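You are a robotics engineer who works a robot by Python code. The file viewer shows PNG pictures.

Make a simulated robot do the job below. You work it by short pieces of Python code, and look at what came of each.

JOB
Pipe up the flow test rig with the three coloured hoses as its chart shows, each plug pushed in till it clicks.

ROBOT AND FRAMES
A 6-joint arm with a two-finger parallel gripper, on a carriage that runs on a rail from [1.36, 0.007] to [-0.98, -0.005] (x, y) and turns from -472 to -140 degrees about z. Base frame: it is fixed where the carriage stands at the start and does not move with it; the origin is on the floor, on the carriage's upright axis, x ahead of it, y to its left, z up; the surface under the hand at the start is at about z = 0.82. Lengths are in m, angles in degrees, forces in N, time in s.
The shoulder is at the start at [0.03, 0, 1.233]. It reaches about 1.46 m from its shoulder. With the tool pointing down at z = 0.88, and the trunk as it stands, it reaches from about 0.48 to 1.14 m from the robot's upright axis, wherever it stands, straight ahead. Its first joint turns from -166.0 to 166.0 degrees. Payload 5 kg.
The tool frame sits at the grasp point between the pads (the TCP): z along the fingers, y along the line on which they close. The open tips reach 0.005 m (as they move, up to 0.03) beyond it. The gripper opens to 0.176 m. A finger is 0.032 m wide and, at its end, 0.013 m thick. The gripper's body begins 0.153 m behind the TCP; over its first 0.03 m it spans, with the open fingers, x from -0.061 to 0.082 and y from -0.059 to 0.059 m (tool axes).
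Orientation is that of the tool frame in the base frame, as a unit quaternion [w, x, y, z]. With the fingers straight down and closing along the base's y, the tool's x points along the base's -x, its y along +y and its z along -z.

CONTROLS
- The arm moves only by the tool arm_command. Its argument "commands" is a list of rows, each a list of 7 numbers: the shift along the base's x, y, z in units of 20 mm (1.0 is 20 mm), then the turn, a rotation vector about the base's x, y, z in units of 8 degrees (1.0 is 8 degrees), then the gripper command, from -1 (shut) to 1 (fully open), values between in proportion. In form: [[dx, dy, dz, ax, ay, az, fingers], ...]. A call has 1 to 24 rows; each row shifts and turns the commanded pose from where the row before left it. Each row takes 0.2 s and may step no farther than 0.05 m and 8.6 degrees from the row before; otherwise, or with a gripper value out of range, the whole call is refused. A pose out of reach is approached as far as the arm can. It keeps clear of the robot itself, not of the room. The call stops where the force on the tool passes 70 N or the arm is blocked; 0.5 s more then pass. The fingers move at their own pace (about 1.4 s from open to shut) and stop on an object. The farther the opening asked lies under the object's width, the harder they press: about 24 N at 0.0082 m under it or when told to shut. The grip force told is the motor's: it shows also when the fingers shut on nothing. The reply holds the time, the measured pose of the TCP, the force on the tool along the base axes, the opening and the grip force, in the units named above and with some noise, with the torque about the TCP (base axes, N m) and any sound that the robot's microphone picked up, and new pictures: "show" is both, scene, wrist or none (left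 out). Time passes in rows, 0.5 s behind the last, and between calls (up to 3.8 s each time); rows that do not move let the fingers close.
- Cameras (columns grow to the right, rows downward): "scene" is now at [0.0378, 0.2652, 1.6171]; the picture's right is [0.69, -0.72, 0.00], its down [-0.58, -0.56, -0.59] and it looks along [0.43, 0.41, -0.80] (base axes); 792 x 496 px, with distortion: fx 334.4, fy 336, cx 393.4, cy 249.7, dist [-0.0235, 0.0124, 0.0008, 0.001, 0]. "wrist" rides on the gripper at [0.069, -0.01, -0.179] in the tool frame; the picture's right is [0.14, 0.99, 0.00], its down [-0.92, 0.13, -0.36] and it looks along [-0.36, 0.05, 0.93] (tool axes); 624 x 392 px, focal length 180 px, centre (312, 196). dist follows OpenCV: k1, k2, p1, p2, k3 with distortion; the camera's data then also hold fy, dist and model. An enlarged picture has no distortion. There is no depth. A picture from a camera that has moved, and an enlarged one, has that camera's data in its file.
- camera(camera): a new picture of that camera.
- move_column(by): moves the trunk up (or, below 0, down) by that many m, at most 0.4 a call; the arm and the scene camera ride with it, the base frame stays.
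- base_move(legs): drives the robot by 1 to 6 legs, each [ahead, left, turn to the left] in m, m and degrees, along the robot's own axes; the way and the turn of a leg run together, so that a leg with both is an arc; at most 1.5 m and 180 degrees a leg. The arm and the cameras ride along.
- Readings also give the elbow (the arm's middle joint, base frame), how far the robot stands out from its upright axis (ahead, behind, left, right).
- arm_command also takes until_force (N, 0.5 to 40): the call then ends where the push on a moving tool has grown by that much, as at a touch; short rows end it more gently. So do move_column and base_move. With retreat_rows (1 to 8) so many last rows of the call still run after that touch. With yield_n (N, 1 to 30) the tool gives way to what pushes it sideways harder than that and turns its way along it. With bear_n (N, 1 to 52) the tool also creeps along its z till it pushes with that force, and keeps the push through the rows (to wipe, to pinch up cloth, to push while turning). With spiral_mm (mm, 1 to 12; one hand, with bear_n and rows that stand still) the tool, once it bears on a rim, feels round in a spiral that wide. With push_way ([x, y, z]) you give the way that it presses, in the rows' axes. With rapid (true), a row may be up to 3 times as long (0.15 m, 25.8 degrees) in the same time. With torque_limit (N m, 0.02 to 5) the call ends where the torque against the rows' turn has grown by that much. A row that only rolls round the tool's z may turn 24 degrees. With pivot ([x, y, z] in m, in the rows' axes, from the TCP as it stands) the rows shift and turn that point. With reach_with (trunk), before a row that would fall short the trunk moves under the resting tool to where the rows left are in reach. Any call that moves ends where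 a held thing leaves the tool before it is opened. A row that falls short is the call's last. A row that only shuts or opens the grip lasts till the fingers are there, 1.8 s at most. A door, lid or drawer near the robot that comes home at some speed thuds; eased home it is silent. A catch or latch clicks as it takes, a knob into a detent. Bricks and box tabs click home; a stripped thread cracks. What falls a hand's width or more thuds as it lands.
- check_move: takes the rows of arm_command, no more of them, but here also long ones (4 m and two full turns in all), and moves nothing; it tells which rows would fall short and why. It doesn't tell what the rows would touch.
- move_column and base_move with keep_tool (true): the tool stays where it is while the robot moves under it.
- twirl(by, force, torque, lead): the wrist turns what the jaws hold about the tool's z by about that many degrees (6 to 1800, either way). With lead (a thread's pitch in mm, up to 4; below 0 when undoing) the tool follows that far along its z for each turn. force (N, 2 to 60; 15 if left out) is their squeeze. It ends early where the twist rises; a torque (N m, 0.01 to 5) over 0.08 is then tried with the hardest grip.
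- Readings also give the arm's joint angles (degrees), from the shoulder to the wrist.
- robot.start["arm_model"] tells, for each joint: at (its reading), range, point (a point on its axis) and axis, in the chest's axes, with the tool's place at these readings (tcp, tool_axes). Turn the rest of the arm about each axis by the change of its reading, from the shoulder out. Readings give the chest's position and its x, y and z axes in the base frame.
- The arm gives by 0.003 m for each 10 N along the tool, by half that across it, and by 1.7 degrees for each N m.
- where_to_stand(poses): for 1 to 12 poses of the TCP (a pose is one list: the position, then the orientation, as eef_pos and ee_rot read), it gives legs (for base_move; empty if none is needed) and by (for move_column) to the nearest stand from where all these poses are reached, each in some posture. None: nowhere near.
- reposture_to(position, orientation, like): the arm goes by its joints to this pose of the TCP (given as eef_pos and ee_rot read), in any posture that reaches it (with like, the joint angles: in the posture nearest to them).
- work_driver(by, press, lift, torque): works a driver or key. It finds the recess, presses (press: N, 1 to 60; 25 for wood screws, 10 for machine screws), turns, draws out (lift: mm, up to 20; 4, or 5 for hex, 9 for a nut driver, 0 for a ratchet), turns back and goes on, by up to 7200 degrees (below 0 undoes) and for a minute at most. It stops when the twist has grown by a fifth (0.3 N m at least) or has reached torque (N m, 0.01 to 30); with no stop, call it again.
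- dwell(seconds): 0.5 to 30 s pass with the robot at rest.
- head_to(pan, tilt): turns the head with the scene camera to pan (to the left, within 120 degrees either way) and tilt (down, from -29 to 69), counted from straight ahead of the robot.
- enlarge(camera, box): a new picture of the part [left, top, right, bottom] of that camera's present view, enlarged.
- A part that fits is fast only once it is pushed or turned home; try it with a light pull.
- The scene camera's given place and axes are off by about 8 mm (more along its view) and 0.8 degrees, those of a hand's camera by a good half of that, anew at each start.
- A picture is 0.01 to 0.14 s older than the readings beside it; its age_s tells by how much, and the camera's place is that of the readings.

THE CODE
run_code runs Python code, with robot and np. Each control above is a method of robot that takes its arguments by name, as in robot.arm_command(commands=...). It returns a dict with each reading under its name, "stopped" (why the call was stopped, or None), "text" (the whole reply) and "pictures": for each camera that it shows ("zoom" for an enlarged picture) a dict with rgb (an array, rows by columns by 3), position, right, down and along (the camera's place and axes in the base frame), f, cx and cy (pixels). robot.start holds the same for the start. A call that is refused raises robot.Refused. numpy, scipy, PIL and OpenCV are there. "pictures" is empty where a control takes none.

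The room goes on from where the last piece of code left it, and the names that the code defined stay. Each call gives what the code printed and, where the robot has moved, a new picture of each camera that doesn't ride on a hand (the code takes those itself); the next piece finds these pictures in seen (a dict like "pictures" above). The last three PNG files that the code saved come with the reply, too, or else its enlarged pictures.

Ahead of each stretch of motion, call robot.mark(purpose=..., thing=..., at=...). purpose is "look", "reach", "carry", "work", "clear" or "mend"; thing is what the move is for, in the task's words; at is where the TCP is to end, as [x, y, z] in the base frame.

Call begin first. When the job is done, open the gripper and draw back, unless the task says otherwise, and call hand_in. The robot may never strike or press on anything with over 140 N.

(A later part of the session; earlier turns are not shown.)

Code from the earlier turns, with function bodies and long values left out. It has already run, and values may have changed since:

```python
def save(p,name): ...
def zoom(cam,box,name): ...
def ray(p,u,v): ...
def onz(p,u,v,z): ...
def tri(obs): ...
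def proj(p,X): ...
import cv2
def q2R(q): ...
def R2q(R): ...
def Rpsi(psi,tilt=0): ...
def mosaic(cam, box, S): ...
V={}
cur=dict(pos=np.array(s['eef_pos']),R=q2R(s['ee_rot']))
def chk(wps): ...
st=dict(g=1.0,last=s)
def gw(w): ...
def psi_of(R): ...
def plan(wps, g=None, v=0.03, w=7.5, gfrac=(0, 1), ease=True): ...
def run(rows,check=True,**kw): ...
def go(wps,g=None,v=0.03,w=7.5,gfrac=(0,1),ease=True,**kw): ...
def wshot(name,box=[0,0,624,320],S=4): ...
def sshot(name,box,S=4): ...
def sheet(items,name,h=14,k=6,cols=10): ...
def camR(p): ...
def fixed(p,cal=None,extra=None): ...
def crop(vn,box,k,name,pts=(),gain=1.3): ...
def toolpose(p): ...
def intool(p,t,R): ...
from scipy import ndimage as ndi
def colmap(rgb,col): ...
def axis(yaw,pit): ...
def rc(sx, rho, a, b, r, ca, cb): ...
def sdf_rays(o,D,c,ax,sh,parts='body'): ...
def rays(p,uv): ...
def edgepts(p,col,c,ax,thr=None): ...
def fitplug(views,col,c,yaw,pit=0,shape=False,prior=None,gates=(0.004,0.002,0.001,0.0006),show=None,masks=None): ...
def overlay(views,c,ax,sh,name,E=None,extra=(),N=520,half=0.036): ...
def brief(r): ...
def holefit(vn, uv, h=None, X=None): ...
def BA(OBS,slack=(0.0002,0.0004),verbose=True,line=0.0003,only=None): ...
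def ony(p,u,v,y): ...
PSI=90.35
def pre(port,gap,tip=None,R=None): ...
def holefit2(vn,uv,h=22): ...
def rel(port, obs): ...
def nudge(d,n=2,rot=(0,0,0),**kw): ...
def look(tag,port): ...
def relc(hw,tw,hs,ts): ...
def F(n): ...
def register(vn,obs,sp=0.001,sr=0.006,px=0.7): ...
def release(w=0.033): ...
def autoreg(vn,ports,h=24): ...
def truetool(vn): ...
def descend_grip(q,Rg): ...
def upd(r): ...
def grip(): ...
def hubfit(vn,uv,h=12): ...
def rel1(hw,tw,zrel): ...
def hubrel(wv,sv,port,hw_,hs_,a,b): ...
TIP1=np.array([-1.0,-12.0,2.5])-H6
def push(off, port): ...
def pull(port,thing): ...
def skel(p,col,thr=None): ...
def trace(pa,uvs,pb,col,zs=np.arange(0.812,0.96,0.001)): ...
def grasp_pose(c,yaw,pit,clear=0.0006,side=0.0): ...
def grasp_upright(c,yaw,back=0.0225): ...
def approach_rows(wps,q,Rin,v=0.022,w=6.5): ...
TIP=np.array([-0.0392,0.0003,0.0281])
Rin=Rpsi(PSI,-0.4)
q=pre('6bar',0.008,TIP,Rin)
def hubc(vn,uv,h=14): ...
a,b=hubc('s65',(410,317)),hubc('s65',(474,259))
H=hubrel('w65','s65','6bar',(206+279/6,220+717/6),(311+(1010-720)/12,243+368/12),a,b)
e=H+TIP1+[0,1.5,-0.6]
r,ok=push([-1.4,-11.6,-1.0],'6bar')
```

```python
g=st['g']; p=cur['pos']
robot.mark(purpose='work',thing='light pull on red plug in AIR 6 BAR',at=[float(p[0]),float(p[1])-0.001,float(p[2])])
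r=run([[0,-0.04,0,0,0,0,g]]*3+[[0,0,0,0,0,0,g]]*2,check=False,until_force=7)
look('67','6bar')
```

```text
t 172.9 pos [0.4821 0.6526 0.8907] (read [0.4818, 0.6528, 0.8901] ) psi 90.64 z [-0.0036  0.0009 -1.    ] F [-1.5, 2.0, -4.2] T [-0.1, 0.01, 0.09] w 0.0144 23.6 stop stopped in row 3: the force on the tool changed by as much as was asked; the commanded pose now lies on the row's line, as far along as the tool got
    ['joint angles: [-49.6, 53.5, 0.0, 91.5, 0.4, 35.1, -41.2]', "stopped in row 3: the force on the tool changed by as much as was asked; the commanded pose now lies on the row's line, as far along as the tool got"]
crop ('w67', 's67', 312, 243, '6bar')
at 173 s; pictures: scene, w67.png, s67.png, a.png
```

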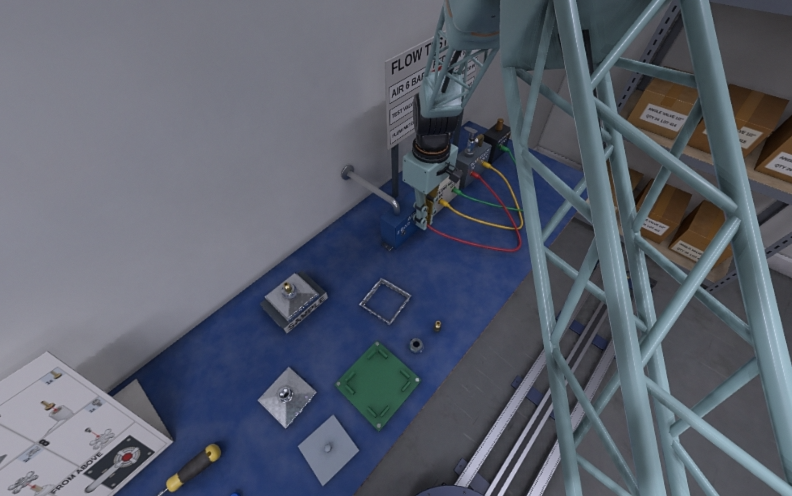

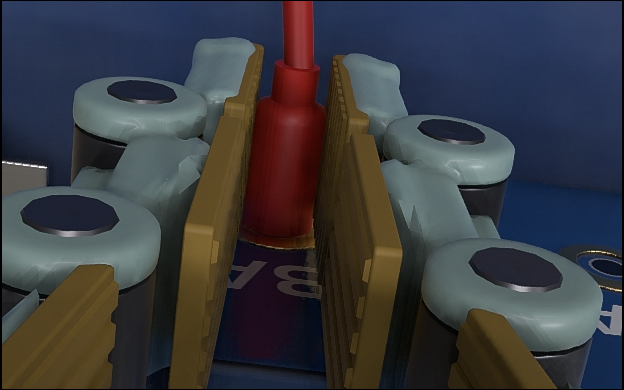

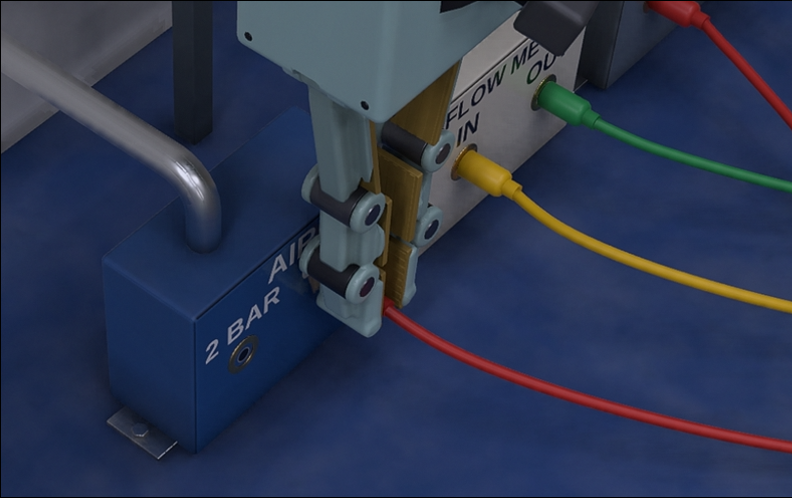

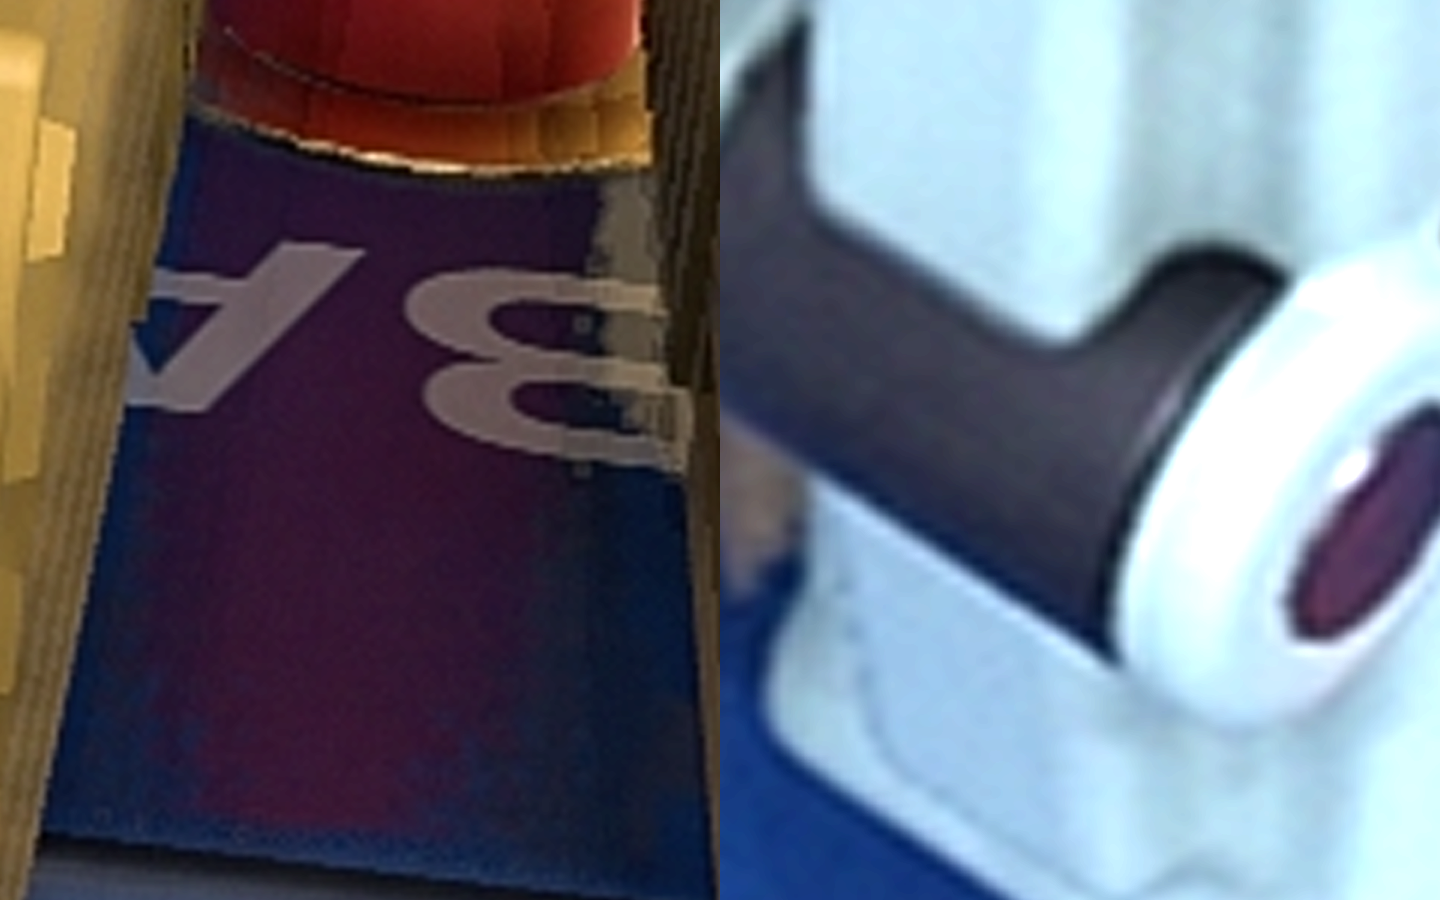

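```python
robot.mark(purpose='clear',thing='red plug in AIR 6 BAR',at=[0.50,0.47,1.08])
r=run(release(0.034),check=False)
r=go([([0.482,0.636,0.93],Rpsi(90.4)),([0.50,0.47,1.08],Rpsi(90.4))],g=1.0,gfrac=(0.4,1.0),v=0.03)
sshot('f1',[385,110,560,265],6); wshot('f2',[60,120,420,300],5)
```

```text
t 173.8 pos [0.4821 0.6526 0.8907] (read [0.4818, 0.6527, 0.8901] ) psi 90.64 z [-0.0052  0.0017 -1.    ] F [-0.5, 0.0, 0.2] T [0.0, 0.03, -0.01] w 0.0335 0.0 stop None
    ['mean force: [-0.21, -0.03, -0.29]', 'joint angles: [-49.6, 53.5, 0.0, 91.5, 0.5, 35.1, -41.3]']
t 176.3 pos [0.5015 0.4691 1.0829] (read [0.5011, 0.4684, 1.0832] ) psi 90.17 z [ 0.005   0.0091 -0.9999] F [-0.4, -0.3, -0.6] T [-0.02, 0.0, 0.0] w 0.1755 0.0 stop None
    ['joint angles: [-39.2, 33.8, 0.0, 106.1, 0.4, 39.6, -51.2]']
at 176 s; pictures: scene, f1.png, f2.png
```

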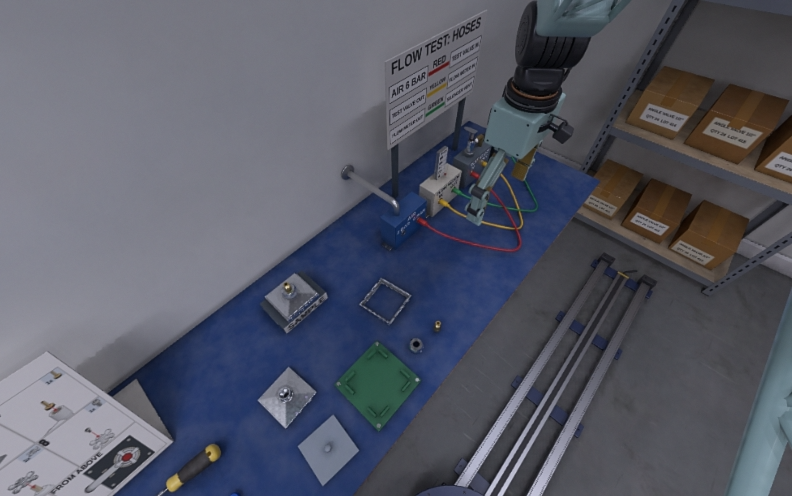

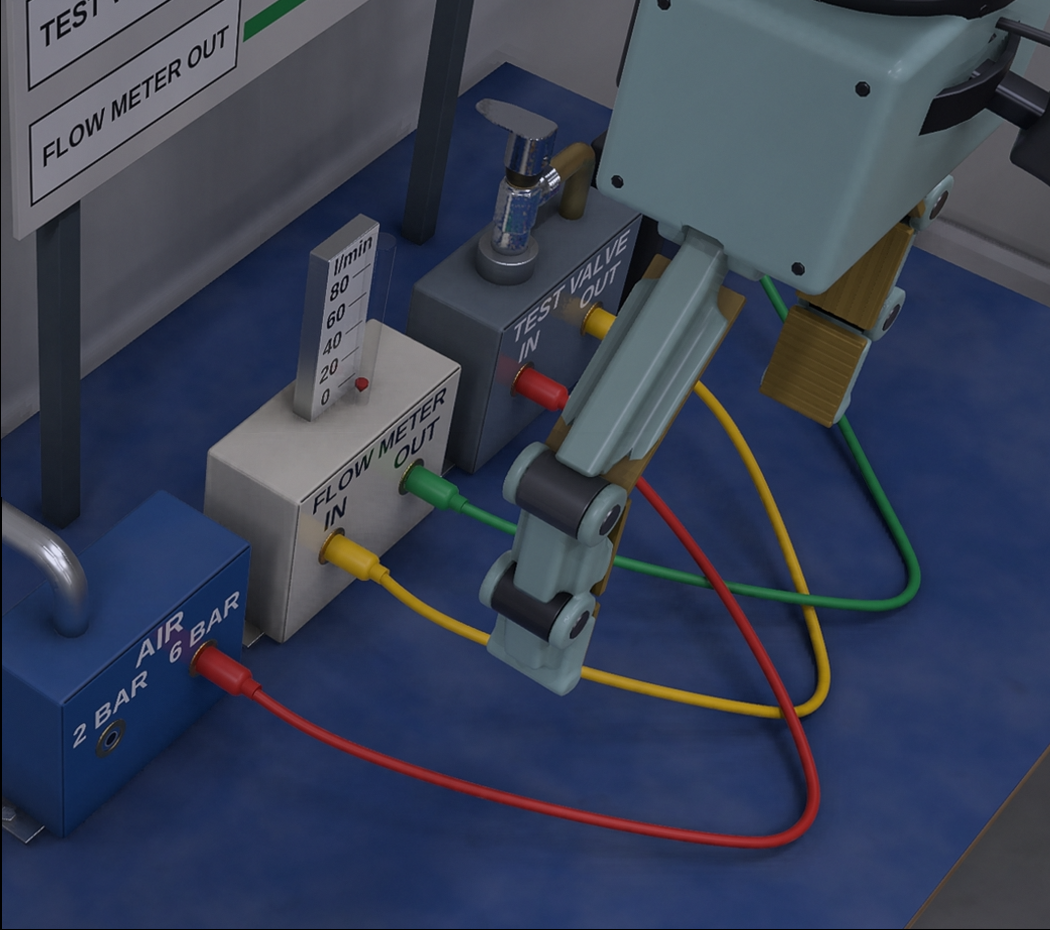

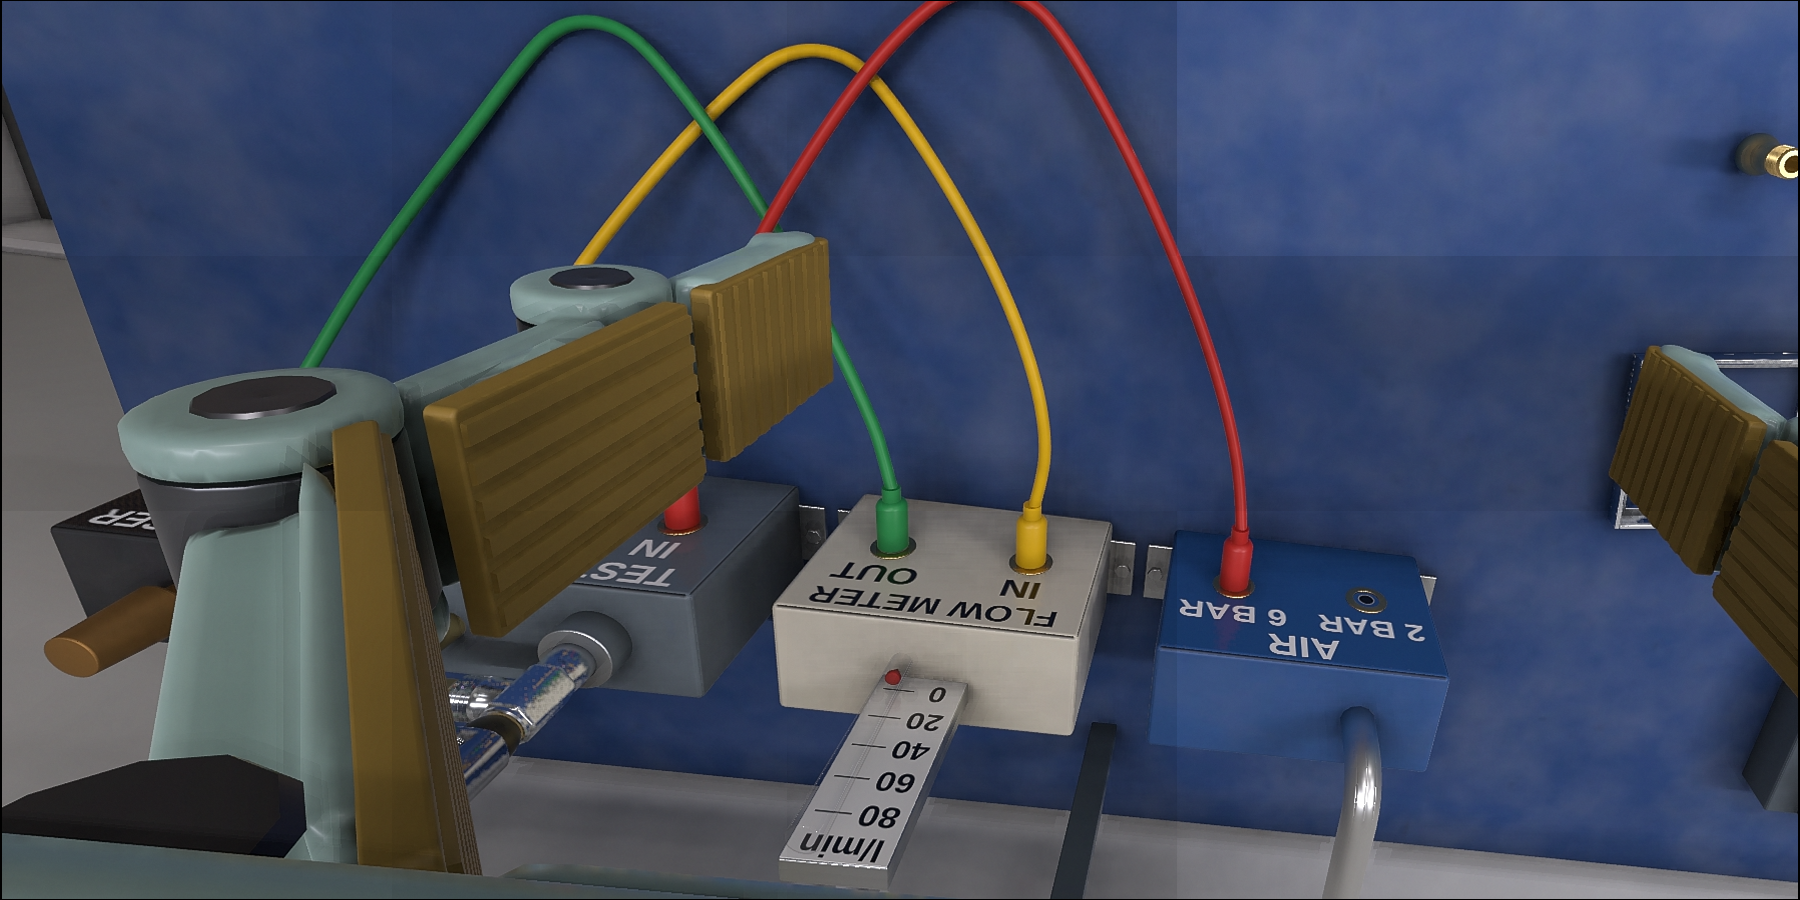

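Request:
hand_in()

```text
Handed in.
```

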